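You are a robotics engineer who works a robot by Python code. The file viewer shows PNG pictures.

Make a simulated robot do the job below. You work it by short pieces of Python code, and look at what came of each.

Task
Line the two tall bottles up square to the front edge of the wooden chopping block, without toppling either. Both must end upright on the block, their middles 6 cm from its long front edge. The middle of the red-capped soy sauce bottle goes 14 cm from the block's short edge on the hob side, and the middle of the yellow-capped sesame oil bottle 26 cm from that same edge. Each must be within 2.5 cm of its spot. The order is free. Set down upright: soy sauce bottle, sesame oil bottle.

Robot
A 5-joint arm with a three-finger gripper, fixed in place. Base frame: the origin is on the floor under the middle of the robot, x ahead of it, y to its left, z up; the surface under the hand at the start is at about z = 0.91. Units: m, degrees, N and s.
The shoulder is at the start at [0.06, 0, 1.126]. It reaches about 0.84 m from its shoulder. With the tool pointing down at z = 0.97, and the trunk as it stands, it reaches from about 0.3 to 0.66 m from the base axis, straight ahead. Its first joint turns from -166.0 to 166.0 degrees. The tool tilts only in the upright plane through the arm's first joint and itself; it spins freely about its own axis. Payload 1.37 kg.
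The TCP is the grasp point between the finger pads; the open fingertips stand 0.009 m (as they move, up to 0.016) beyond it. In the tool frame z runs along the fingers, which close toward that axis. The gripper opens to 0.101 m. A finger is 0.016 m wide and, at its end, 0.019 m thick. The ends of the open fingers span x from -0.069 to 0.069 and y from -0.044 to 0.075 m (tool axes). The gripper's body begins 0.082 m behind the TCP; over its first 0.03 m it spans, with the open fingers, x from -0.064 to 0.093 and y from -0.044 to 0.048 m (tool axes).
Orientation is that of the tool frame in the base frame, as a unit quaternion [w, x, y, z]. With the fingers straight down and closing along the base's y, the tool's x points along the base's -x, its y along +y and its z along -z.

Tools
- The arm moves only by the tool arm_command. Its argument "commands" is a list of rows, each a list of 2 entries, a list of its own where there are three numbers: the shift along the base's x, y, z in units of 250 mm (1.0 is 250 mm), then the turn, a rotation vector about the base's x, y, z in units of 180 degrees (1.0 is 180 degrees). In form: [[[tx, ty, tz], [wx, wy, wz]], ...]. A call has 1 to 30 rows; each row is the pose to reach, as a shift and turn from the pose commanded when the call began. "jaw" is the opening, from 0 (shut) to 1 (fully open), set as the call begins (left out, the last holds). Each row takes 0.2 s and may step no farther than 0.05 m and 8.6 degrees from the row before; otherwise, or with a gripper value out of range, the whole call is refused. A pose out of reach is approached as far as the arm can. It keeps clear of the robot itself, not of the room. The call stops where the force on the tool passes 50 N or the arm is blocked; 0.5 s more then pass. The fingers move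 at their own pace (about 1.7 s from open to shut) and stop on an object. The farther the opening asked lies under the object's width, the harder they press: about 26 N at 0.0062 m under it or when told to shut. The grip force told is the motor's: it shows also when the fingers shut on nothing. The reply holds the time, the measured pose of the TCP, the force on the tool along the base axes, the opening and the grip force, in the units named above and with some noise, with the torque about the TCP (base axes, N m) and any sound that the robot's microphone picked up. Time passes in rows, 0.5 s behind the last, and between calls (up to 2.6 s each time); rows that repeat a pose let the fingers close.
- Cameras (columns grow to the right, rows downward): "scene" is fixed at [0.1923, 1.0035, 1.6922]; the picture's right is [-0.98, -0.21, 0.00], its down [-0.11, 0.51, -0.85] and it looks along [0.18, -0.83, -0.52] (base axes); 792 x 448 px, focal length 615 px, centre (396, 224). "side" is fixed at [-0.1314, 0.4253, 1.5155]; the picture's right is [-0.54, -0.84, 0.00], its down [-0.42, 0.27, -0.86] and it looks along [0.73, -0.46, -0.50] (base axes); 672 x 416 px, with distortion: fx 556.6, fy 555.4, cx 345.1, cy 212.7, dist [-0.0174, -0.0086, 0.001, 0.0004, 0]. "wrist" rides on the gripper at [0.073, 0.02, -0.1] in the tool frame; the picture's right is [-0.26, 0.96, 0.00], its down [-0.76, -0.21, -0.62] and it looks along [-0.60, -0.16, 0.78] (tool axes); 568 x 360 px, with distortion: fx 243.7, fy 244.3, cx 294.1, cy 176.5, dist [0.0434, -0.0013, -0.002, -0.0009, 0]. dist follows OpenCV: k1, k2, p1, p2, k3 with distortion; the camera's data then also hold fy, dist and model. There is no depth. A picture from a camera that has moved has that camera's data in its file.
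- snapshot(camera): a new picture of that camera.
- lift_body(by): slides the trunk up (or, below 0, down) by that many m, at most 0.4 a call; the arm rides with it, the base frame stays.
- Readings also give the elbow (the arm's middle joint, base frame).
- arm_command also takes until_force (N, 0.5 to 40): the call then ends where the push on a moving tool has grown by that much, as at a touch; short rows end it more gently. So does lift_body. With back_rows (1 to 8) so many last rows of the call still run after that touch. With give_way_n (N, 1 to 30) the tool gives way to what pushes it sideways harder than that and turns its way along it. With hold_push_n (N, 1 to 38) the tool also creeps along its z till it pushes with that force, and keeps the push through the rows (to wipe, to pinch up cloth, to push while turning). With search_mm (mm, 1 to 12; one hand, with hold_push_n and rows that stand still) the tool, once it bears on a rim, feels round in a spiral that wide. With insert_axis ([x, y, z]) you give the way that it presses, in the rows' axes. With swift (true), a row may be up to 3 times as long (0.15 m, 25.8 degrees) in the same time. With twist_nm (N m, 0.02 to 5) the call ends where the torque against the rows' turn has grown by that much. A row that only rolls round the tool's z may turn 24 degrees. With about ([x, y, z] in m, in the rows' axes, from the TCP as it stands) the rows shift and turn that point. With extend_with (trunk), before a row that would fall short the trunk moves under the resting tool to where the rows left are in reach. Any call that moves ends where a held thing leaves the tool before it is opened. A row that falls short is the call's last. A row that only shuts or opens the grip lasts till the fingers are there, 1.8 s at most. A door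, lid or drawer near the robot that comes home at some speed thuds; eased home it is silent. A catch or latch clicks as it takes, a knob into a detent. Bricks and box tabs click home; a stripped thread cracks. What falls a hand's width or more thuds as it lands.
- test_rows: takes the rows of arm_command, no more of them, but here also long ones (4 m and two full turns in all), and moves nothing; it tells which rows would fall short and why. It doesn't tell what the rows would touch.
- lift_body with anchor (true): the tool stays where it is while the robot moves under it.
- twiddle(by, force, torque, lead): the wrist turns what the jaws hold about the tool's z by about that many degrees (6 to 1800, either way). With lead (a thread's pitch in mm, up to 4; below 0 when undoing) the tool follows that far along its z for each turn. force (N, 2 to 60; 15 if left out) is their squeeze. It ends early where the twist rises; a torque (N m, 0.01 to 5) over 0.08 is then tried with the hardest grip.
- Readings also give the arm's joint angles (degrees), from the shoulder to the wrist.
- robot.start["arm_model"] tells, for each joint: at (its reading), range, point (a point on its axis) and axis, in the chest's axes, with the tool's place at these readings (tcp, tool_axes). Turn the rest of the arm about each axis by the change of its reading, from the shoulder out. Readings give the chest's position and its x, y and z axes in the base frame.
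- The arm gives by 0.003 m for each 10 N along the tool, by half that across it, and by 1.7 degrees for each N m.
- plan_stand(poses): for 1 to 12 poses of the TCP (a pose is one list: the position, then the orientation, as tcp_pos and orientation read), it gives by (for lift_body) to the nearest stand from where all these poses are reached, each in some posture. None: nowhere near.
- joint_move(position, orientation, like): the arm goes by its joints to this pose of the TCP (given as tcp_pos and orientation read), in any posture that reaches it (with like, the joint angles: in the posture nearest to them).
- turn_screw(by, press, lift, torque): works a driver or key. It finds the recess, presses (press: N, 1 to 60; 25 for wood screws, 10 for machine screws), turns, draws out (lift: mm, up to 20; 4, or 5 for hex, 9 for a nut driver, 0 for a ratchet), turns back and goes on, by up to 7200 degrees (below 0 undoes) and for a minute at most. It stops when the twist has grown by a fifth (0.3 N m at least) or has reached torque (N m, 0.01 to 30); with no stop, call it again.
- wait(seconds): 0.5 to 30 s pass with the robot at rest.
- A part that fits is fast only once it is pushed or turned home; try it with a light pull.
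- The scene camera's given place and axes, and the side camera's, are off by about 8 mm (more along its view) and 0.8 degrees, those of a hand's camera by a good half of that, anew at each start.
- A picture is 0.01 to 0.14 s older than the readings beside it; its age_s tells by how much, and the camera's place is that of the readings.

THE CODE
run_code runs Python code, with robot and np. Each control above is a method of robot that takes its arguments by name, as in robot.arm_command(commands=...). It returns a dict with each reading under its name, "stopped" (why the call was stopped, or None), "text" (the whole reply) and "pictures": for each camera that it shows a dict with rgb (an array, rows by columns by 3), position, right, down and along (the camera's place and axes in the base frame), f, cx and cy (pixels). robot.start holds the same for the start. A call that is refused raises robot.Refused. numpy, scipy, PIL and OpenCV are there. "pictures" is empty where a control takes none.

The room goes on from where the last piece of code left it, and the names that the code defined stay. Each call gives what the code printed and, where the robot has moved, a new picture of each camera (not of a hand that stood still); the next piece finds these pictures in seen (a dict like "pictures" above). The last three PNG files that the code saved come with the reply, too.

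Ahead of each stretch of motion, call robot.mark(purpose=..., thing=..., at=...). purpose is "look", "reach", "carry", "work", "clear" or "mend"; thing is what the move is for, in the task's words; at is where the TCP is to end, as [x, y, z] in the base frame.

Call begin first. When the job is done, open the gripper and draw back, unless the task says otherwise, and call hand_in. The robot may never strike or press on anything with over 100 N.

Request:
begin()

```text
The code runs in /workdir/runs/start0.
t: 0.0
tcp_pos: [0.4326, -0.125, 1.2443]
orientation: [0.001, 0.0, 1.0, 0.0]
force: [0.0, 0.6, 0.0]
moment: [0.01, -0.01, 0.02]
gripper_width: 0.0984
gripper_force: 0.0
joint angles: [18.7, 17.0, 0.0, 71.7, 0.0, 91.3, -18.6]
elbow: [0.1843, -0.0408, 1.4396]
trunk travel left (down, up): [-0.525, 0.065]
chest position: [-0.0009, -0.0, 1.1248]
chest axes: [[1.0, -0.0002, 0.0002], [0.0002, 1.0, -0.0004], [-0.0002, 0.0004, 1.0]]
at 0 s; pictures: scene, wrist, side
```

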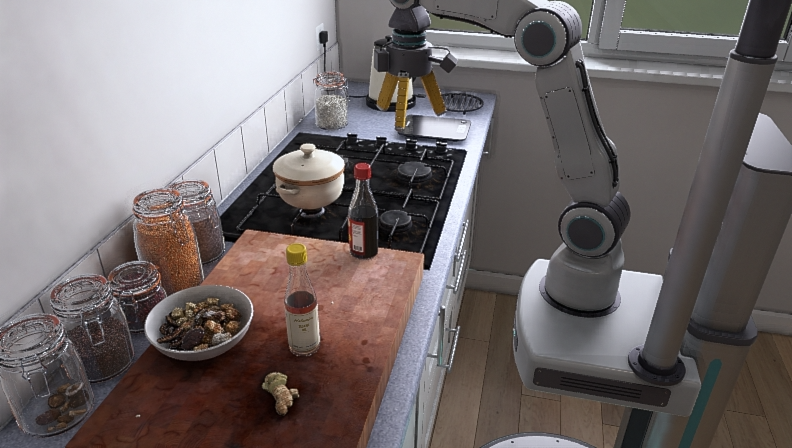

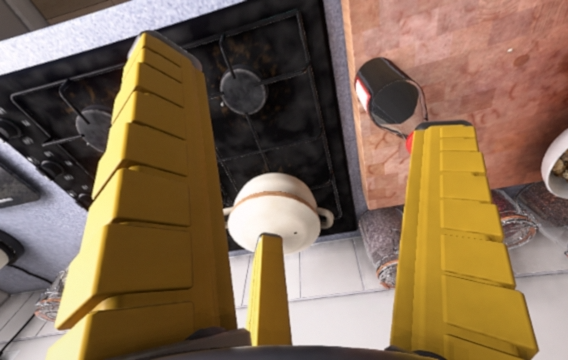

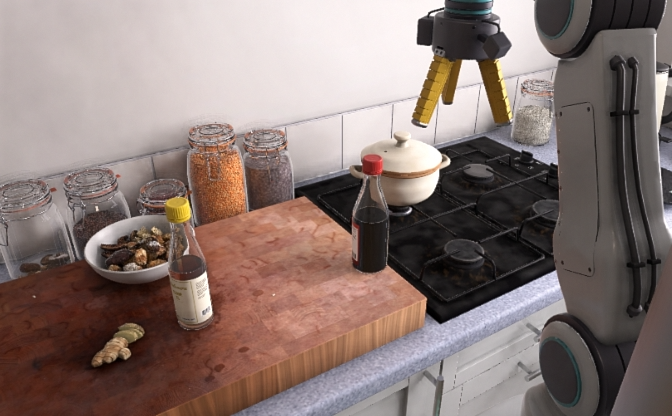

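```python
import numpy as np, cv2
from PIL import Image
s=robot.start
for k,v in s.items():
    if k!='pictures': print(k, v)
for c,p in s['pictures'].items():
    print(c,{k:(v if k!='rgb' else v.shape) for k,v in p.items()})
    Image.fromarray(p['rgb']).resize((p['rgb'].shape[1]*2,p['rgb'].shape[0]*2),Image.LANCZOS).save(f'{c}0.png')
```

```text
stopped None
text t: 0.0
tcp_pos: [0.4326, -0.125, 1.2443]
orientation: [0.001, 0.0, 1.0, 0.0]
force: [0.0, 0.6, 0.0]
moment: [0.01, -0.01, 0.02]
gripper_width: 0.0984
gripper_force: 0.0
joint angles: [18.7, 17.0, 0.0, 71.7, 0.0, 91.3, -18.6]
elbow: [0.1843, -0.0408, 1.4396]
trunk travel left (down, up): [-0.525, 0.065]
chest position: [-0.0009, -0.0, 1.1248]
chest axes: [[1.0, -0.0002, 0.0002], [0.0002, 1.0, -0.0004], [-0.0002, 0.0004, 1.0]]
t 0.0
tcp_pos [0.4326, -0.125, 1.2443]
orientation [0.001, 0.0, 1.0, 0.0]
force [0.0, 0.6, 0.0]
moment [0.01, -0.01, 0.02]
gripper_width 0.0984
gripper_force 0.0
joint angles [18.7, 17.0, 0.0, 71.7, 0.0, 91.3, -18.6]
elbow [0.1843, -0.0408, 1.4396]
trunk travel left (down, up) [-0.525, 0.065]
chest position [-0.0009, -0.0, 1.1248]
chest axes [[1.0, -0.0002, 0.0002], [0.0002, 1.0, -0.0004], [-0.0002, 0.0004, 1.0]]
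arm_model {'at': [18.66, 16.96, 0.0, 71.75, 0.0, 91.29, -18.65], 'range': [[-164.0, 164.0], [-84.0, 118.0], [0.0, 0.0], [2.0, 147.0], [0.0, 0.0], [-115.0, 115.0], [-172.0, 172.0]], 'point': [[0.0602, -0.0004, -0.1563], [0.0602, -0.0004, 0.0001], [0.0883, -0.0099, 0.097], [0.1854, -0.0428, 0.3129], [0.2644, -0.0695, 0.3498], [0.434, -0.1268, 0.3537], [0.434, -0.1267, 0.2837]], 'axis': [[-0.0002, 0.0004, -1.0], [0.3199, 0.9474, 0.0003], [0.0, 0.0, 0.0], [0.3199, 0.9474, 0.0003], [0.0, 0.0, 0.0], [0.3199, 0.9474, 0.0003], [-0.0001, 0.0004, -1.0]], 'slides': [False, False, False, False, False, False, False], 'tcp': [0.4339, -0.1267, 0.1188], 'tool_axes': [[-1.0, 0.0002, 0.0001], [0.0002, 1.0, 0.0004], [-0.0001, 0.0004, -1.0]]}
scene {'position': array([0.1923, 1.0035, 1.6922]), 'right': array([-0.9768, -0.214 ,  0.    ]), 'down': array([-0.1121,  0.5117, -0.8518]), 'along': array([ 0.1823, -0.8321, -0.5238]), 'f': 615.4, 'cx': 396.0, 'cy': 224.0, 'age_s': 0.099, 'rgb': (448, 792, 3)}
wrist {'position': array([ 0.3586, -0.1055,  1.3459]), 'right': array([0.2651, 0.9642, 0.001 ]), 'down': array([ 0.7551, -0.2082,  0.6217]), 'along': array([ 0.5996, -0.1641, -0.7833]), 'f': 243.7, 'cx': 294.1, 'cy': 176.5, 'fy': 244.3, 'dist': array([ 0.0434, -0.0013, -0.002 , -0.0009,  0.    ]), 'model': 'radial', 'age_s': 0.023, 'rgb': (360, 568, 3)}
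side {'position': array([-0.1314,  0.4253,  1.5155]), 'right': array([-0.5371, -0.8435,  0.    ]), 'down': array([-0.4245,  0.2703, -0.8642]), 'along': array([ 0.7289, -0.4642, -0.5032]), 'f': 556.6, 'cx': 345.1, 'cy': 212.7, 'fy': 555.4, 'dist': array([-0.0174, -0.0086,  0.001 ,  0.0004,  0.    ]), 'model': 'radial', 'age_s': 0.077, 'rgb': (416, 672, 3)}
at 0 s; pictures: scene0.png, wrist0.png, side0.png
```

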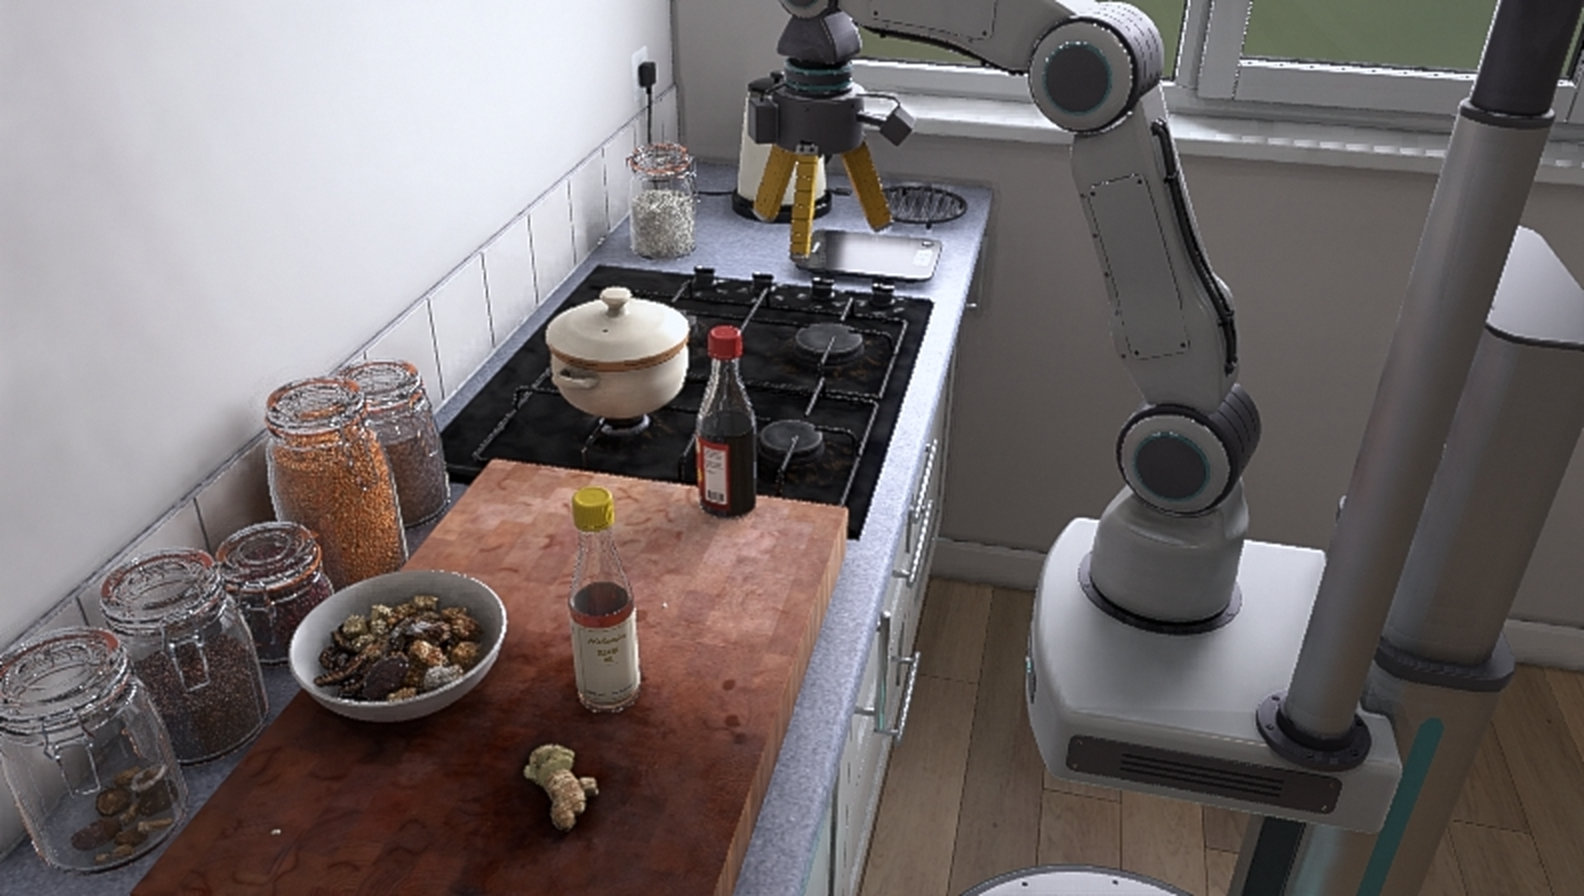

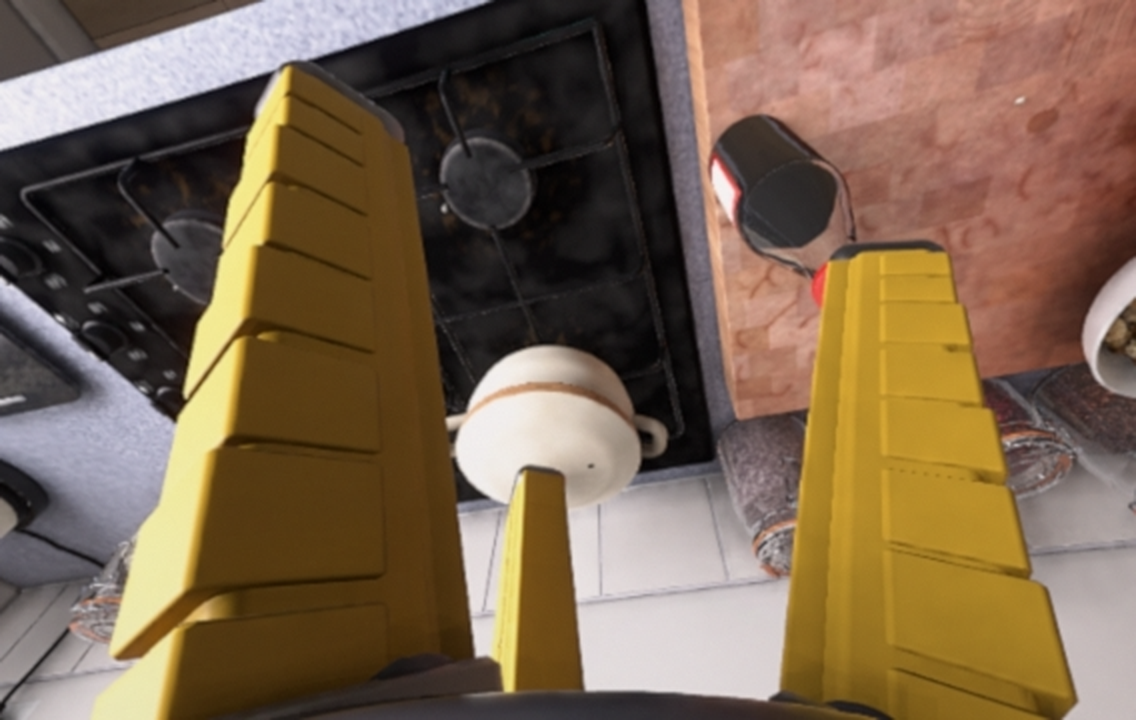

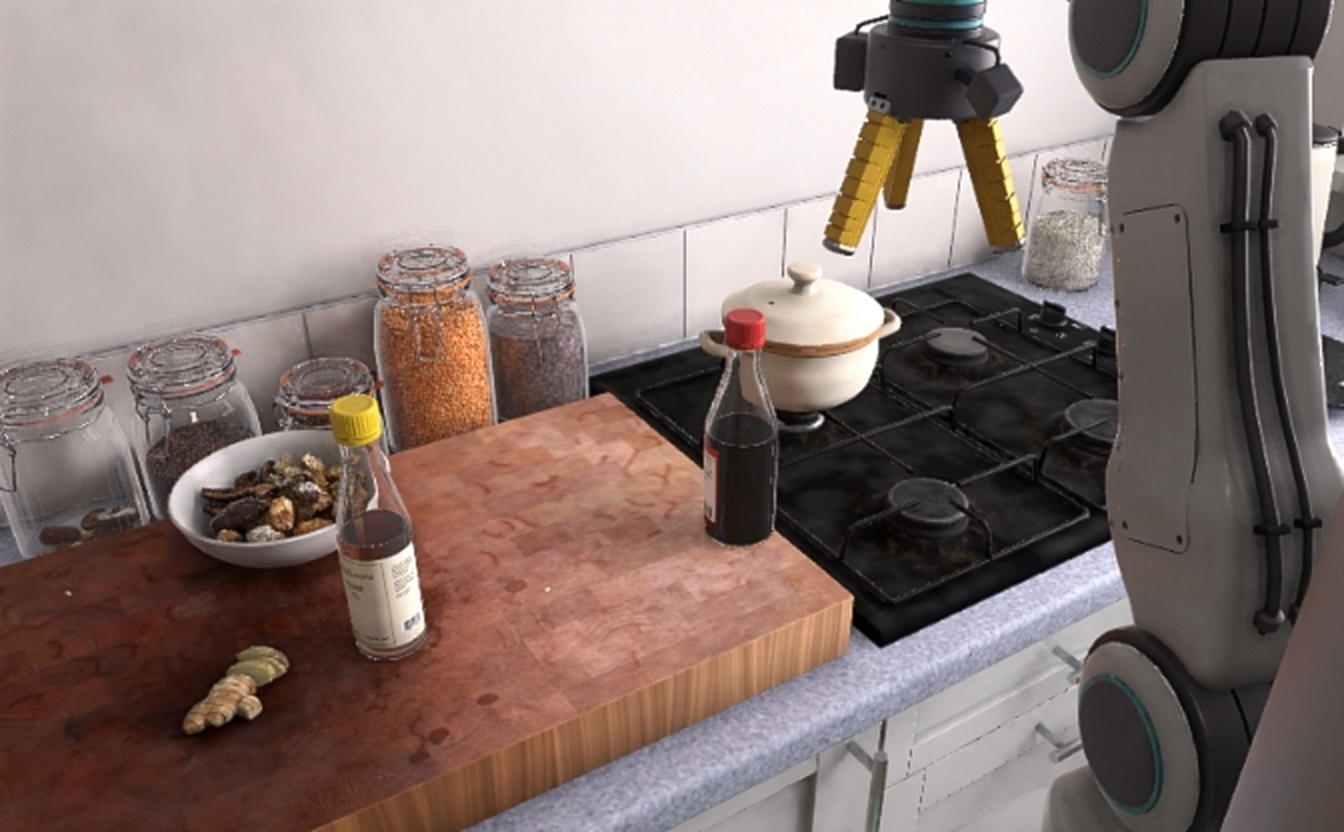

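```python
from PIL import ImageDraw
P0=s['pictures']
def crop(p,box,sc,name,step=10,marks=None):
    x0,y0,x1,y1=box
    im=Image.fromarray(p['rgb']).crop(box).resize(((x1-x0)*sc,(y1-y0)*sc),Image.BICUBIC)
    d=ImageDraw.Draw(im)
    for x in range((x0//step+1)*step,x1,step):
        X=(x-x0+0.5)*sc; d.line([(X,0),(X,8)],fill=(0,255,0)); d.text((X-8,9),str(x),fill=(0,255,0))
    for y in range((y0//step+1)*step,y1,step):
        Y=(y-y0+0.5)*sc; d.line([(0,Y),(8,Y)],fill=(0,255,0)); d.text((10,Y-5),str(y),fill=(0,255,0))
    if marks is not None:
        for (u,v) in marks:
            X=(u-x0+.5)*sc;Y=(v-y0+.5)*sc
            d.ellipse([X-1.5,Y-1.5,X+1.5,Y+1.5],fill=(0,255,255))
    im.save(name); return im
crop(P0['scene'],(230,150,440,370),5,'a.png')
crop(P0['side'],(290,140,450,340),6,'b.png')
crop(P0['side'],(130,185,250,345),7,'c.png')
```

```text
at 0 s; pictures: a.png, b.png, c.png
```

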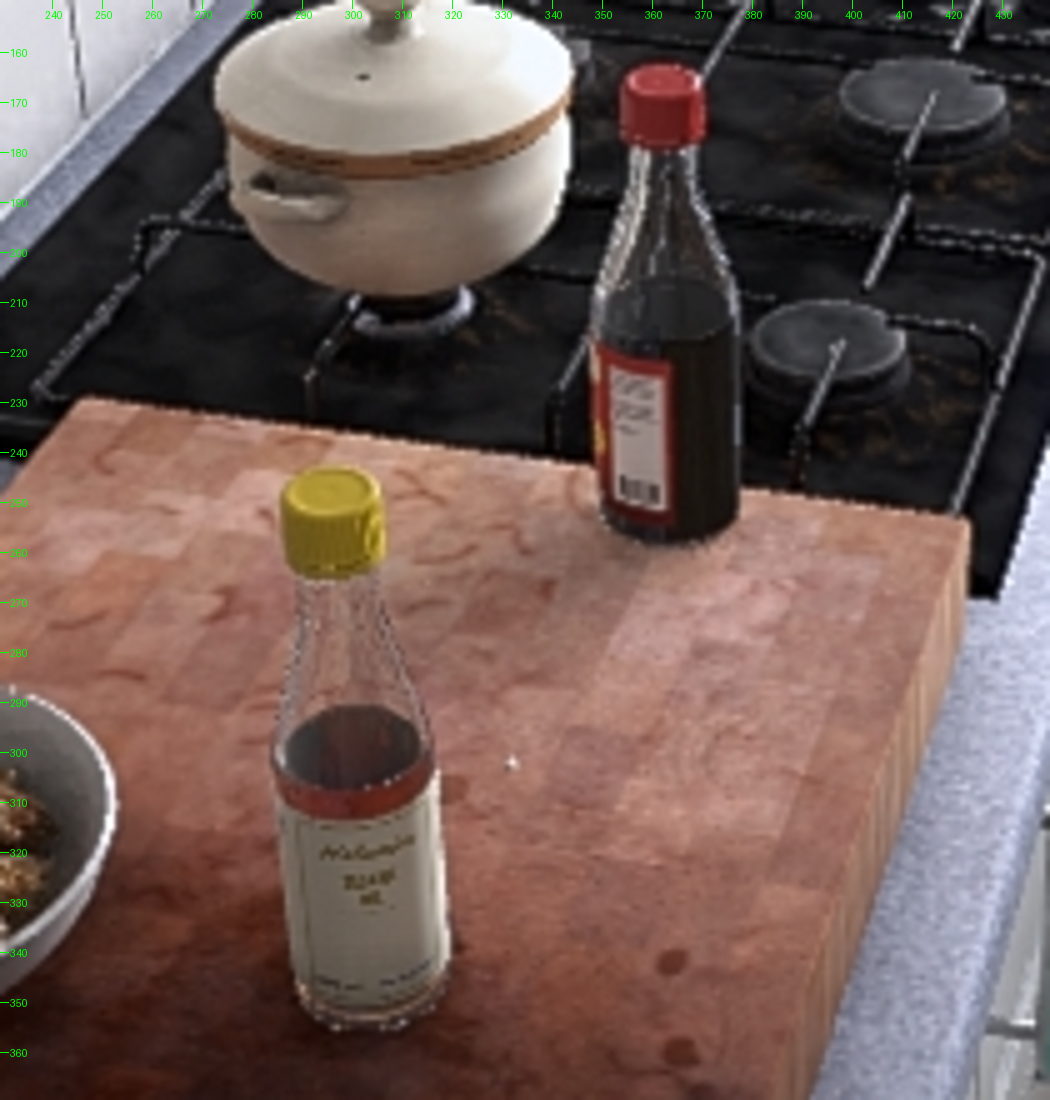

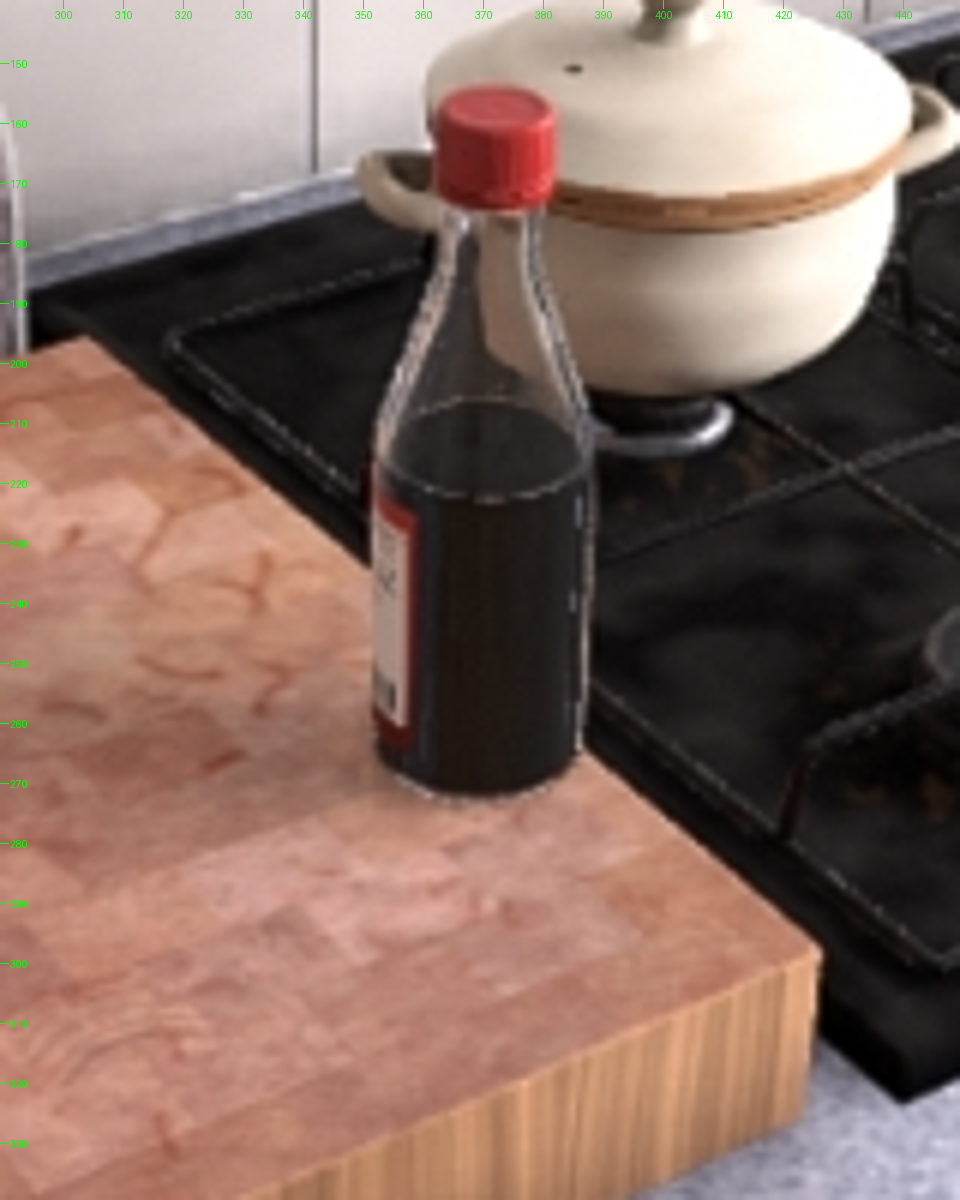

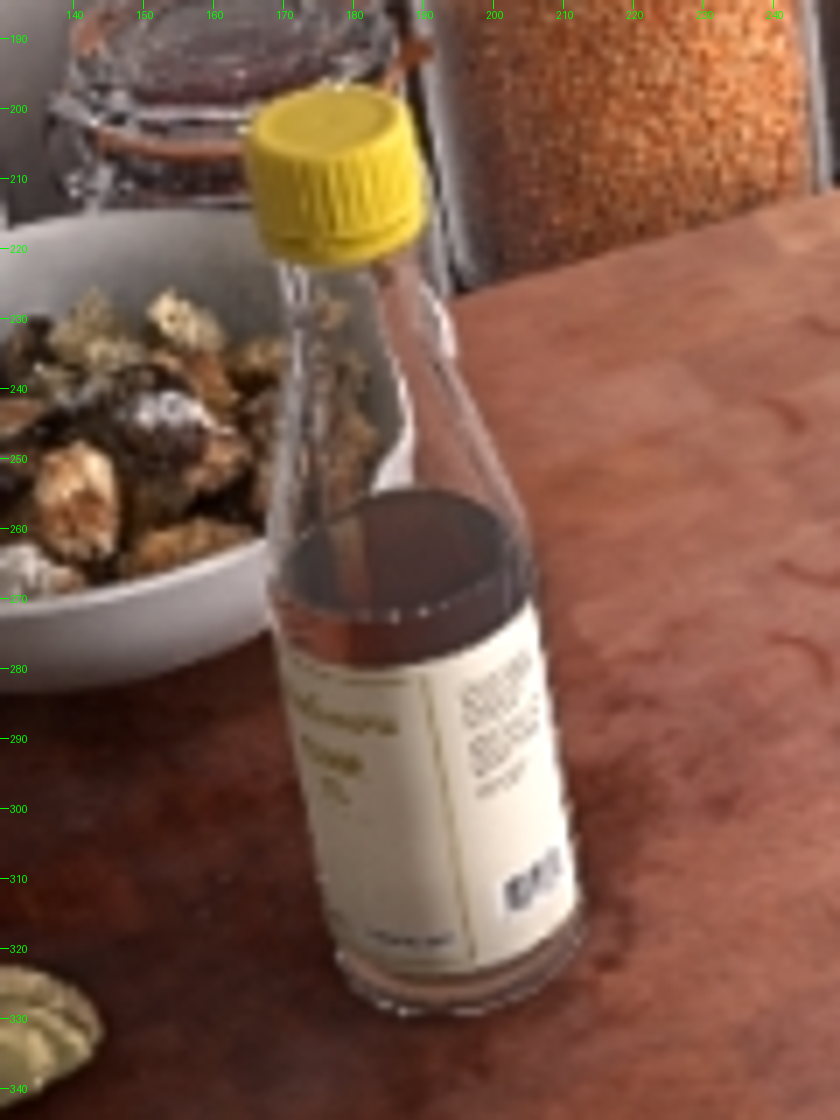

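```python
def Kd(p):
    K=np.array([[p['f'],0,p['cx']],[0,p.get('fy',p['f']),p['cy']],[0,0,1]]); return K,np.array(p.get('dist',np.zeros(5)),float)
def Rm(p): return np.array([p['right'],p['down'],p['along']],float)
def ray(p,uv):
    K,d=Kd(p); n=cv2.undistortPoints(np.array([[uv]],float),K,d)[0,0]
    v=Rm(p).T@np.array([n[0],n[1],1]); return np.array(p['position'],float),v/np.linalg.norm(v)
def proj(p,X):
    K,d=Kd(p); X=np.atleast_2d(np.array(X,float)); Xc=(X-p['position'])@Rm(p).T
    return cv2.projectPoints(Xc,np.zeros(3),np.zeros(3),K,d)[0][:,0]
def tri(obs):
    A=np.zeros((3,3));b=np.zeros(3);rs=[ray(p,uv) for p,uv in obs]
    for o,v in rs:
        M=np.eye(3)-np.outer(v,v);A+=M;b+=M@o
    X=np.linalg.solve(A,b)
    return X,[round(float(np.linalg.norm(np.cross(X-o,v))),4) for o,v in rs]
def onz(p,uv,z):
    o,v=ray(p,uv); return o+v*(z-o[2])/v[2]
sc,sd,wr=P0['scene'],P0['side'],P0['wrist']
pts={'redtop':((362.3,165.8),(372.2,157.8)),'yeltop':((295.8,247.5),(176.5,202.0)),
'cornerF':((423.3,253.3),(426.2,297.8)),'cornerB':((245.5,229.0),(304,195.5)),'speck':((332,302.2),(273.5,294.5)),'lidhole':((302.2,164.8),(385,150.8)),
'spot1':((364,342),(243.5,349.5))}
for k,(a,b) in pts.items(): print(k,*tri([(sc,a),(sd,b)]))
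print(tri([(sc,pts['cornerB'][0]),(sd,pts['cornerB'][1]),(wr,(368,209))]))
print(tri([(sc,pts['speck'][0]),(sd,pts['speck'][1]),(wr,(509.5,49.7))]))
print(tri([(sc,pts['lidhole'][0]),(sd,pts['lidhole'][1]),(wr,(295,232.5))]))
crop(wr,(330,0,568,230),5,'a.png')
crop(sc,(360,20,470,140),8,'b.png')
crop(sd,(400,0,530,140),7,'c.png')
```

```text
redtop [ 0.48015042 -0.01177147  1.17330876] [0.0008, 0.0008]
yeltop [0.50865738 0.27349687 1.16980092] [0.0002, 0.0002]
cornerF [ 0.3626956  -0.03499804  0.97700522] [0.0018, 0.0018]
cornerB [ 0.75892359 -0.04241275  0.97461408] [0.0017, 0.0017]
speck [0.49993134 0.15453647 0.97305474] [0.0011, 0.0011]
lidhole [ 0.66740593 -0.17582268  1.07653722] [0.0015, 0.0015]
spot1 [0.41607639 0.24155824 0.97027685] [0.002, 0.002]
(array([ 0.76812764, -0.05051421,  0.97061053]), [0.0042, 0.005, 0.006])
(array([0.50567597, 0.15234191, 0.97137595]), [0.0054, 0.0015, 0.0068])
(array([ 0.67828106, -0.18913641,  1.0723087 ]), [0.0054, 0.0062, 0.0076])
at 0 s; pictures: a.png, b.png, c.png
```

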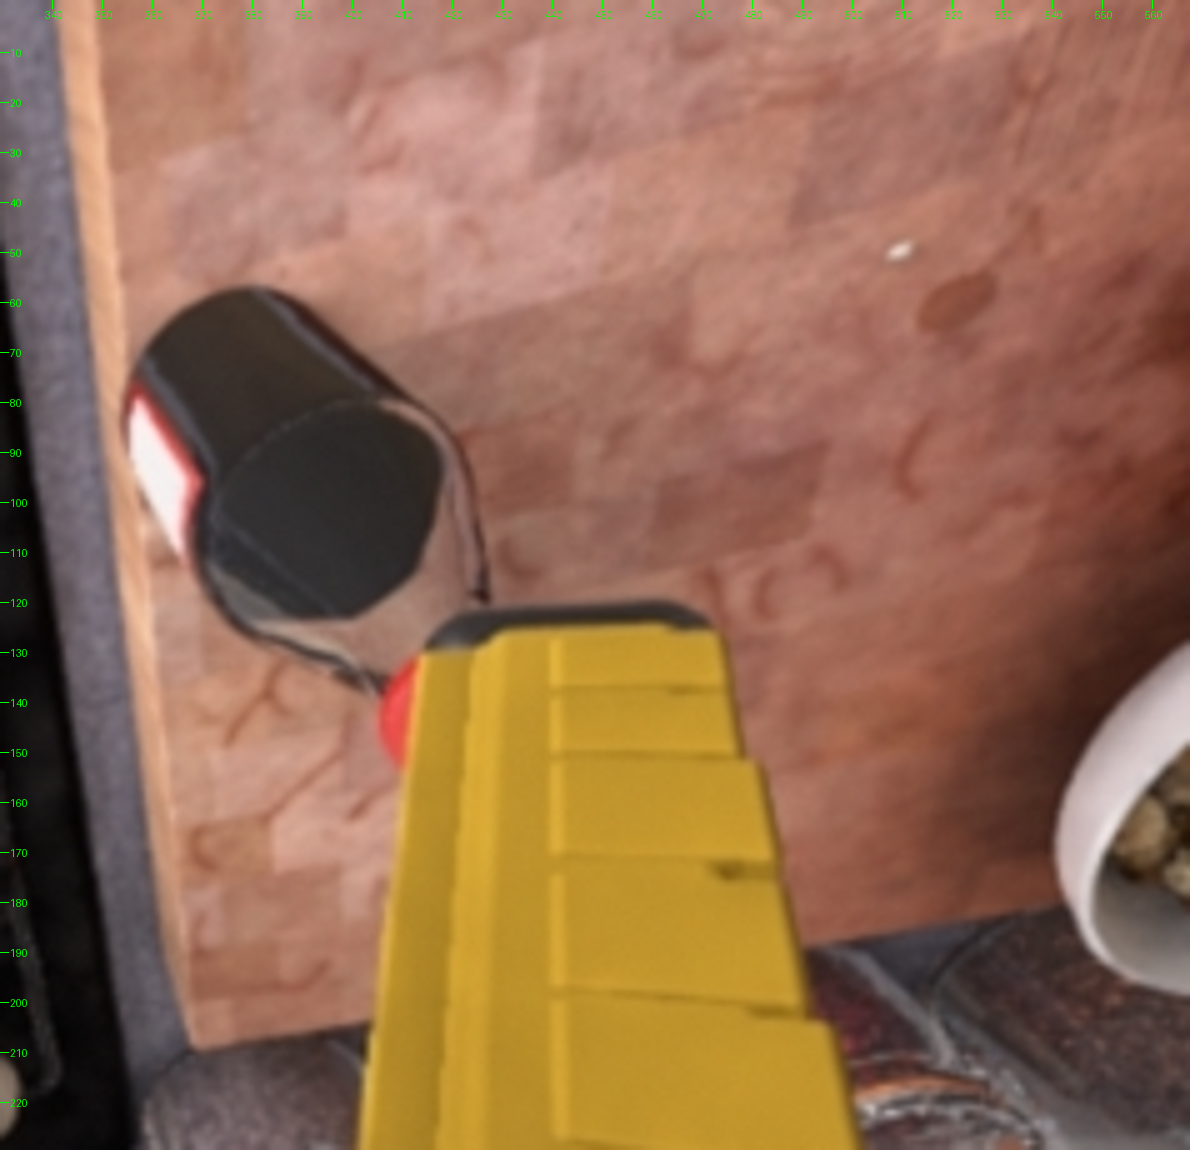

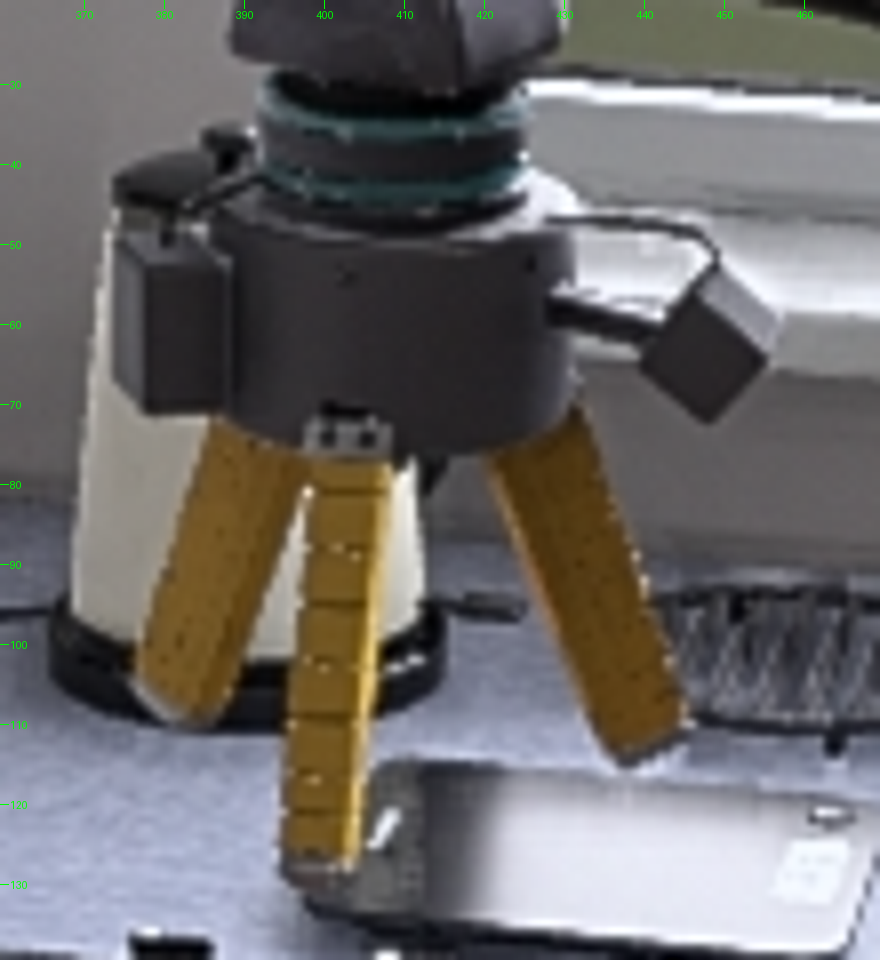

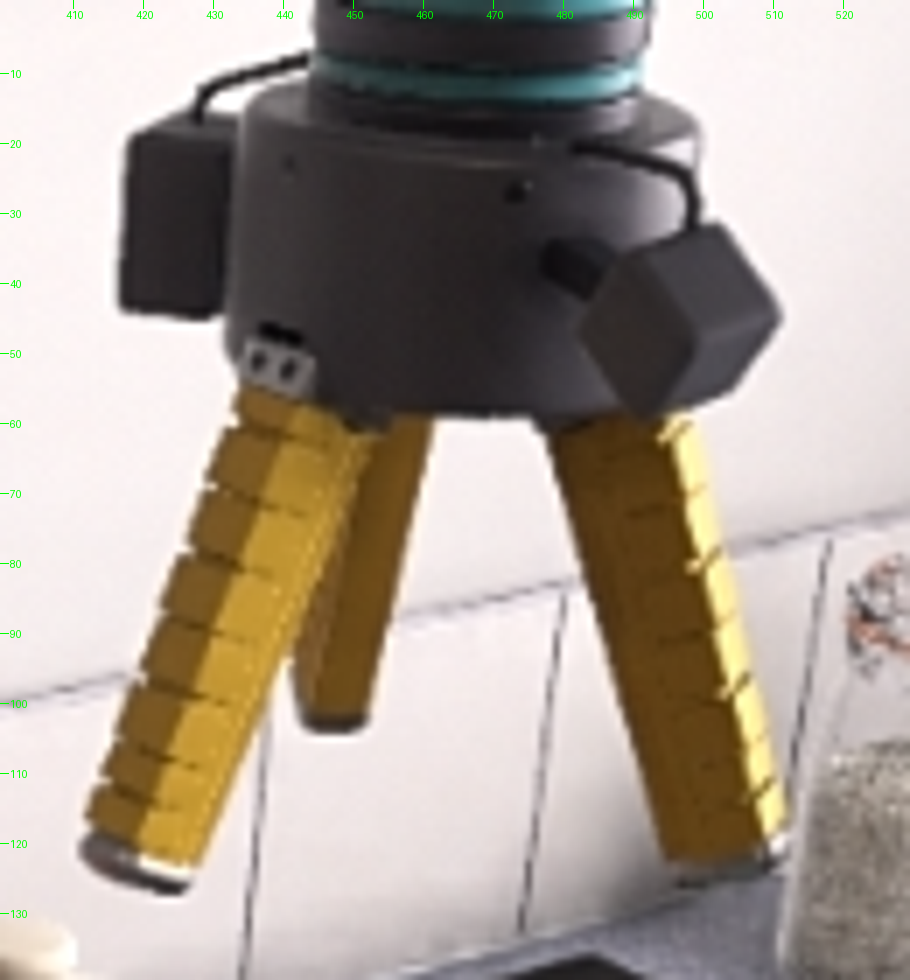

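```python
from scipy.optimize import least_squares
from scipy.spatial.transform import Rotation as Rot
def adj(p,d,local=True):
    q=dict(p); R=Rm(p); 
    U,_,Vt=np.linalg.svd(R); R=U@Vt
    q['position']=np.array(p['position'])+R.T@d[:3]
    R2=Rot.from_rotvec(d[3:]).as_matrix()@R
    q['right'],q['down'],q['along']=R2
    return q
tcp0=np.array(s['tcp_pos'])
# observations: name -> list of (picture, camname, uv, sigma)
OBS={}
def add(n,p,c,uv,sg=0.7): OBS.setdefault(n,[]).append((p,c,np.array(uv,float),sg))
for k,(a,b) in pts.items():
    add(k,sc,'scene',a); add(k,sd,'side',b)
add('cornerB',wr,'wrist',(368.5,209.2));add('speck',wr,'wrist',(509.5,49.6));add('lidhole',wr,'wrist',(295,232.5))
add('screw',sc,'scene',(403,53.7));add('screw',sd,'side',(440.7,22.7))
add('plate',sc,'scene',(403,74));add('plate',sd,'side',(438.5,51.7))
for n,a,b in [('fA',(399.5,128.3),(418.7,123.2)),('fB',(381.5,107.3),(447,102.5)),('fC',(440.5,112.8),(503.5,123.3))]:
    add(n,sc,'scene',a,1.0);add(n,sd,'side',b,1.0)
PLANE=['cornerF','cornerB','speck','spot1']
def solve(extra=None,verbose=True):
    names=list(OBS)
    X0=[tri([(o[0],o[2]) for o in OBS[n]])[0] for n in names]
    x0=np.r_[np.zeros(18),0.972,0.0655,0.007,np.ravel(X0)]
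    ci={'scene':0,'side':6,'wrist':12}
    def res(x):
        r=[];X=dict(zip(names,x[21:].reshape(-1,3)))
        for c,i in ci.items():
            k=0.6 if c=='wrist' else 1
            r+=list(x[i:i+3]/(k*np.array([.005,.005,.008])))+list(x[i+3:i+6]/(k*np.radians(0.55)))
        for n in names:
            for p,c,uv,sg in OBS[n]:
                r+=list((proj(adj(p,x[ci[c]:ci[c]+6]),X[n])[0]-uv)/sg)
        for n in PLANE: r.append((X[n][2]-x[18])/0.0005)
        r.append((x[19]-0.0655)/0.002); r.append((x[20]-0.006)/0.002)
        for n,a in [('fA',90),('fB',-30),('fC',210)]:
            r+=list((X[n]-tcp0-np.array([x[19]*np.cos(np.radians(a)),x[19]*np.sin(np.radians(a)),-x[20]]))/0.001)
        r.append((X['plate'][0]-tcp0[0])/0.001)
        if extra: r+=list(extra(X,x))
        return np.array(r)
    o=least_squares(res,x0); x=o.x
    cov=np.linalg.inv(o.jac.T@o.jac); sg=np.sqrt(np.diag(cov))[21:].reshape(-1,3)
    X=dict(zip(names,x[21:].reshape(-1,3)))
    D={c:x[i:i+6] for c,i in ci.items()}
    if verbose:
        print('cost',o.cost,'ztop etc',x[18:21].round(4))
        for c in D: print(c,(D[c][:3]*1000).round(1),np.degrees(D[c][3:]).round(2))
        for i,n in enumerate(names): print(n,X[n].round(4),(sg[i]*1000).round(1),[ (proj(adj(p,D[c]),X[n])[0]-uv).round(1).tolist() for p,c,uv,_ in OBS[n]])
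    return X,D,x[18]
X,D,zt=solve()
SC,SD,WR=adj(sc,D['scene']),adj(sd,D['side']),adj(wr,D['wrist'])
print('front edge side',onz(SD,(330,338.3),zt),onz(SD,(158,415),zt))
print('front edge scene',onz(SC,(385,358),zt),onz(SC,(356,446),zt))
print('hob edge wrist',onz(WR,(349,0),zt),onz(WR,(353,60),zt))
crop(sd,(130,280,440,416),4,'a.png',20)
crop(sc,(330,240,450,448),6,'b.png')
```

```text
cost 8.570101261594614 ztop etc [0.9711 0.0683 0.0059]
scene [-2.7 -1.3  5.4] [-0.16  0.52  0.43]
side [-2.5 -1.4 -5.9] [-0.36 -0.08 -0.1 ]
wrist [-0.   0.1  3.6] [ 0.21 -0.    0.29]
redtop [ 0.4977 -0.0228  1.1709] [2.3 2.7 2.6] [[0.0, 0.0], [0.0, -0.0]]
yeltop [0.5195 0.2731 1.1716] [2.5 2.7 2.6] [[-0.0, -0.0], [-0.0, 0.0]]
cornerF [ 0.3781 -0.0474  0.9711] [2.1 3.2 3.3] [[0.2, -0.0], [-0.1, -0.2]]
cornerB [ 0.7789 -0.0516  0.9711] [3.9 3.1 3.3] [[0.2, 0.0], [0.1, 0.0], [0.2, 0.3]]
speck [0.5133 0.1506 0.9713] [2.6 2.6 3.2] [[-0.2, 0.1], [-0.2, 0.2], [-0.3, -0.2]]
lidhole [ 0.6923 -0.1944  1.0706] [3.5 3.5 3.3] [[-0.3, -0.2], [0.4, 0.2], [0.2, -0.0]]
spot1 [0.4262 0.2398 0.971 ] [2.5 2.7 3.3] [[0.2, -0.2], [-0.2, -0.0]]
screw [ 0.4322 -0.0801  1.3747] [2.1 2.9 2.2] [[0.0, -0.1], [-0.0, 0.1]]
plate [ 0.4324 -0.0806  1.337 ] [0.9 2.1 2.1] [[-0.2, 0.0], [0.0, -0.0]]
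fA [ 0.433  -0.0565  1.2392] [0.9 1.2 1.9] [[-0.2, 0.6], [0.8, 0.8]]
fB [ 0.4917 -0.1592  1.2377] [1.1 1.1 1.9] [[0.9, 0.6], [-0.4, -1.6]]
fC [ 0.373  -0.1593  1.2383] [1.  1.  1.9] [[-0.6, -0.3], [-0.4, 0.1]]
front edge side [0.38055799 0.12681724 0.97110545] [0.37775064 0.37310022 0.97110545]
front edge scene [0.38215227 0.26983917 0.97110545] [0.37982776 0.44933877 0.97110545]
hob edge wrist [ 0.40022388 -0.04813497  0.97110545] [ 0.46814835 -0.05043498  0.97110545]
at 0 s; pictures: a.png, b.png
```

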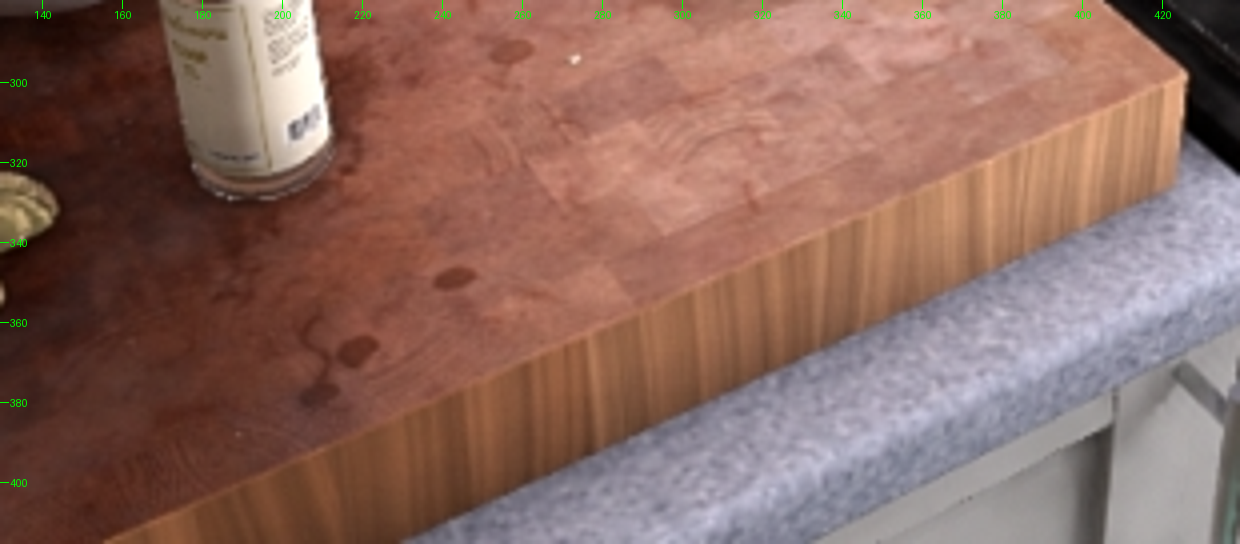

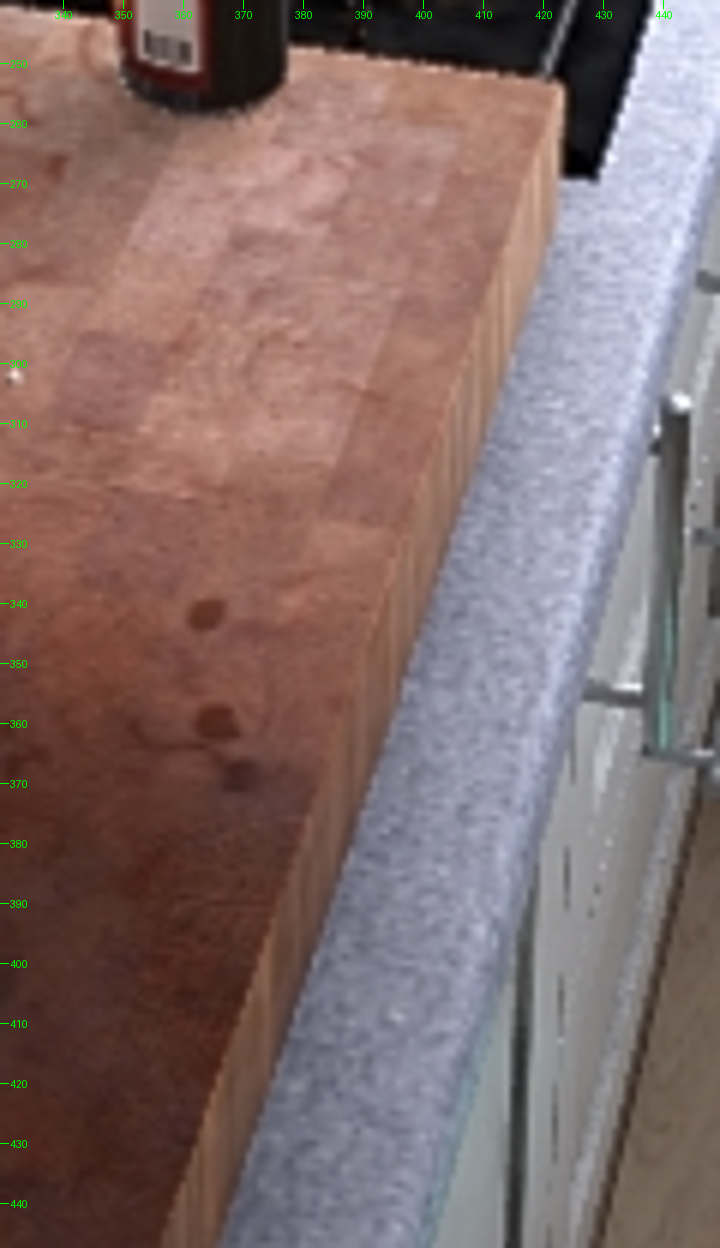

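```python
cmd=np.array(s['tcp_pos'],float)
def path(way,vmax=0.03,nmin=3):
    # smooth path through waypoints (absolute), eased in and out; rows relative to cmd
    W=np.array([cmd]+[np.array(w,float) for w in way])
    # dense polyline, corners rounded by Chaikin
    P=W.copy()
    for _ in range(4):
        if len(P)<3: break
        Q=[P[0]]
        for i in range(len(P)-1):
            a,b=P[i],P[i+1]
            if i>0: Q.append(.75*a+.25*b)
            if i<len(P)-2: Q.append(.25*a+.75*b)
        Q.append(P[-1]); P=np.array(Q)
    L=np.r_[0,np.cumsum(np.linalg.norm(np.diff(P,axis=0),axis=1))]
    n=max(nmin,int(np.ceil(L[-1]*1.57/vmax)))
    u=(1-np.cos(np.pi*np.arange(1,n+1)/n))/2*L[-1]
    pp=np.stack([np.interp(u,L,P[:,k]) for k in range(3)],1)
    return [[list(map(float,(p-cmd)/0.25)),[0,0,0]] for p in pp]
def go(way,vmax=0.03,nmin=3,**kw):
    global cmd
    r=robot.arm_command(commands=path(way,vmax,nmin),**kw)
    cmd=np.array(way[-1],float) if not r['stopped'] else np.array(r['tcp_pos'],float)
    print(r['text']); return r
q=[0,0,1,0]
print(robot.plan_stand(poses=[[0.498,-0.023,1.21]+q,[0.498,-0.023,1.157]+q,[0.439,0.091,1.19]+q]))
print(robot.plan_stand(poses=[[0.5195,0.273,1.21]+q,[0.5195,0.273,1.157]+q,[0.439,0.211,1.24]+q]))
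tgt=[0.4977,-0.0228,1.205]
print(robot.test_rows(commands=path([[0.49,-0.035,1.235],tgt]))['text'])
robot.mark(purpose='reach',thing='soy sauce bottle',at=[0.4977,-0.0228,1.157])
r=go([[0.49,-0.035,1.235],tgt],jaw=0.75)
```

```text
{'stopped': None, 'text': 'by: 0.0', 'by': 0.0, 'pictures': {}}
{'stopped': None, 'text': 'by: None', 'by': None, 'pictures': {}}
every row is in reach
t: 2.8
tcp_pos: [0.4974, -0.0245, 1.2058]
orientation: [0.001, 0.0, 1.0, 0.0]
force: [0.4, 0.3, 0.1]
moment: [0.02, -0.02, -0.03]
gripper_width: 0.0743
gripper_force: 1.1
joint angles: [3.3, 25.0, 0.0, 67.4, 0.0, 87.6, -3.3]
elbow: [0.233, -0.0115, 1.4162]
joints allow a turn about the tool's z of: [170.0, -160.0]
trunk travel left (down, up): [-0.525, 0.065]
chest position: [-0.0008, 0.0003, 1.1248]
chest axes: [[1.0, 0.0, 0.0001], [0.0, 1.0, -0.0006], [-0.0001, 0.0006, 1.0]]
at 3 s; pictures: scene, wrist, side
```

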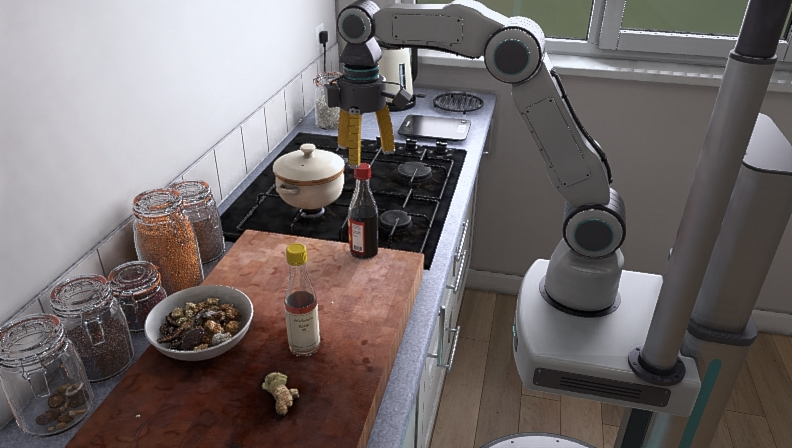

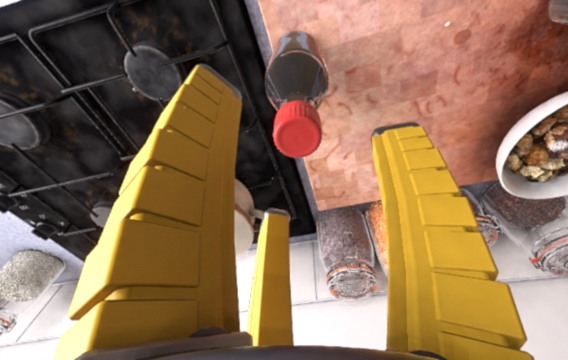

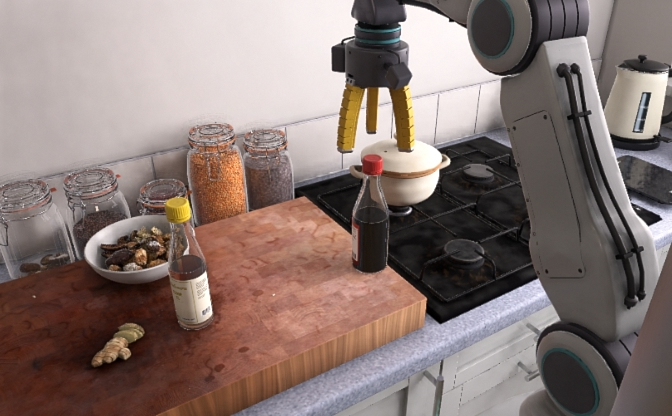

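```python
P1=dict(seen)
w1=P1['wrist']; print({k:v for k,v in w1.items() if k!='rgb'})
W1=adj(w1,D['wrist'])
def circ(c,r,z,n=40): 
    a=np.linspace(0,2*np.pi,n,endpoint=False); return np.c_[c[0]+r*np.cos(a),c[1]+r*np.sin(a),np.full(n,z)]
c=X['redtop']
crop(w1,(250,20,350,170),8,'a.png',marks=np.r_[proj(W1,circ(c,0.0135,c[2])),proj(W1,c),proj(W1,circ(c,0.027,zt))])
crop(P1['scene'],(320,60,420,190),8,'b.png')
crop(P1['side'],(320,30,430,190),7,'c.png')
for n in X: print(n,proj(W1,X[n]).round(1))
```

```text
{'position': array([ 0.4263, -0.0039,  1.3061]), 'right': array([ 2.664e-01,  9.639e-01, -7.000e-04]), 'down': array([ 0.7554, -0.2084,  0.6212]), 'along': array([ 0.5987, -0.166 , -0.7836]), 'f': 243.7, 'cx': 294.1, 'cy': 176.5, 'fy': 244.3, 'dist': array([ 0.0434, -0.0013, -0.002 , -0.0009,  0.    ]), 'model': 'radial', 'age_s': 0.013}
redtop [[295.9 132.4]]
yeltop [[1089.3  -17.9]]
cornerF [[236.2 -80.5]]
cornerB [[318.5 210.5]]
speck [[447.2  21.2]]
lidhole [[219.6 237.5]]
spot1 [[ 586.6 -146.2]]
screw [[ 807.8 -274.2]]
plate [[-256.9  444.8]]
fA [[93.7 68.8]]
fB [[ -3.6 261.8]]
fC [[-978.8 -227.9]]
at 3 s; pictures: a.png, b.png, c.png
```

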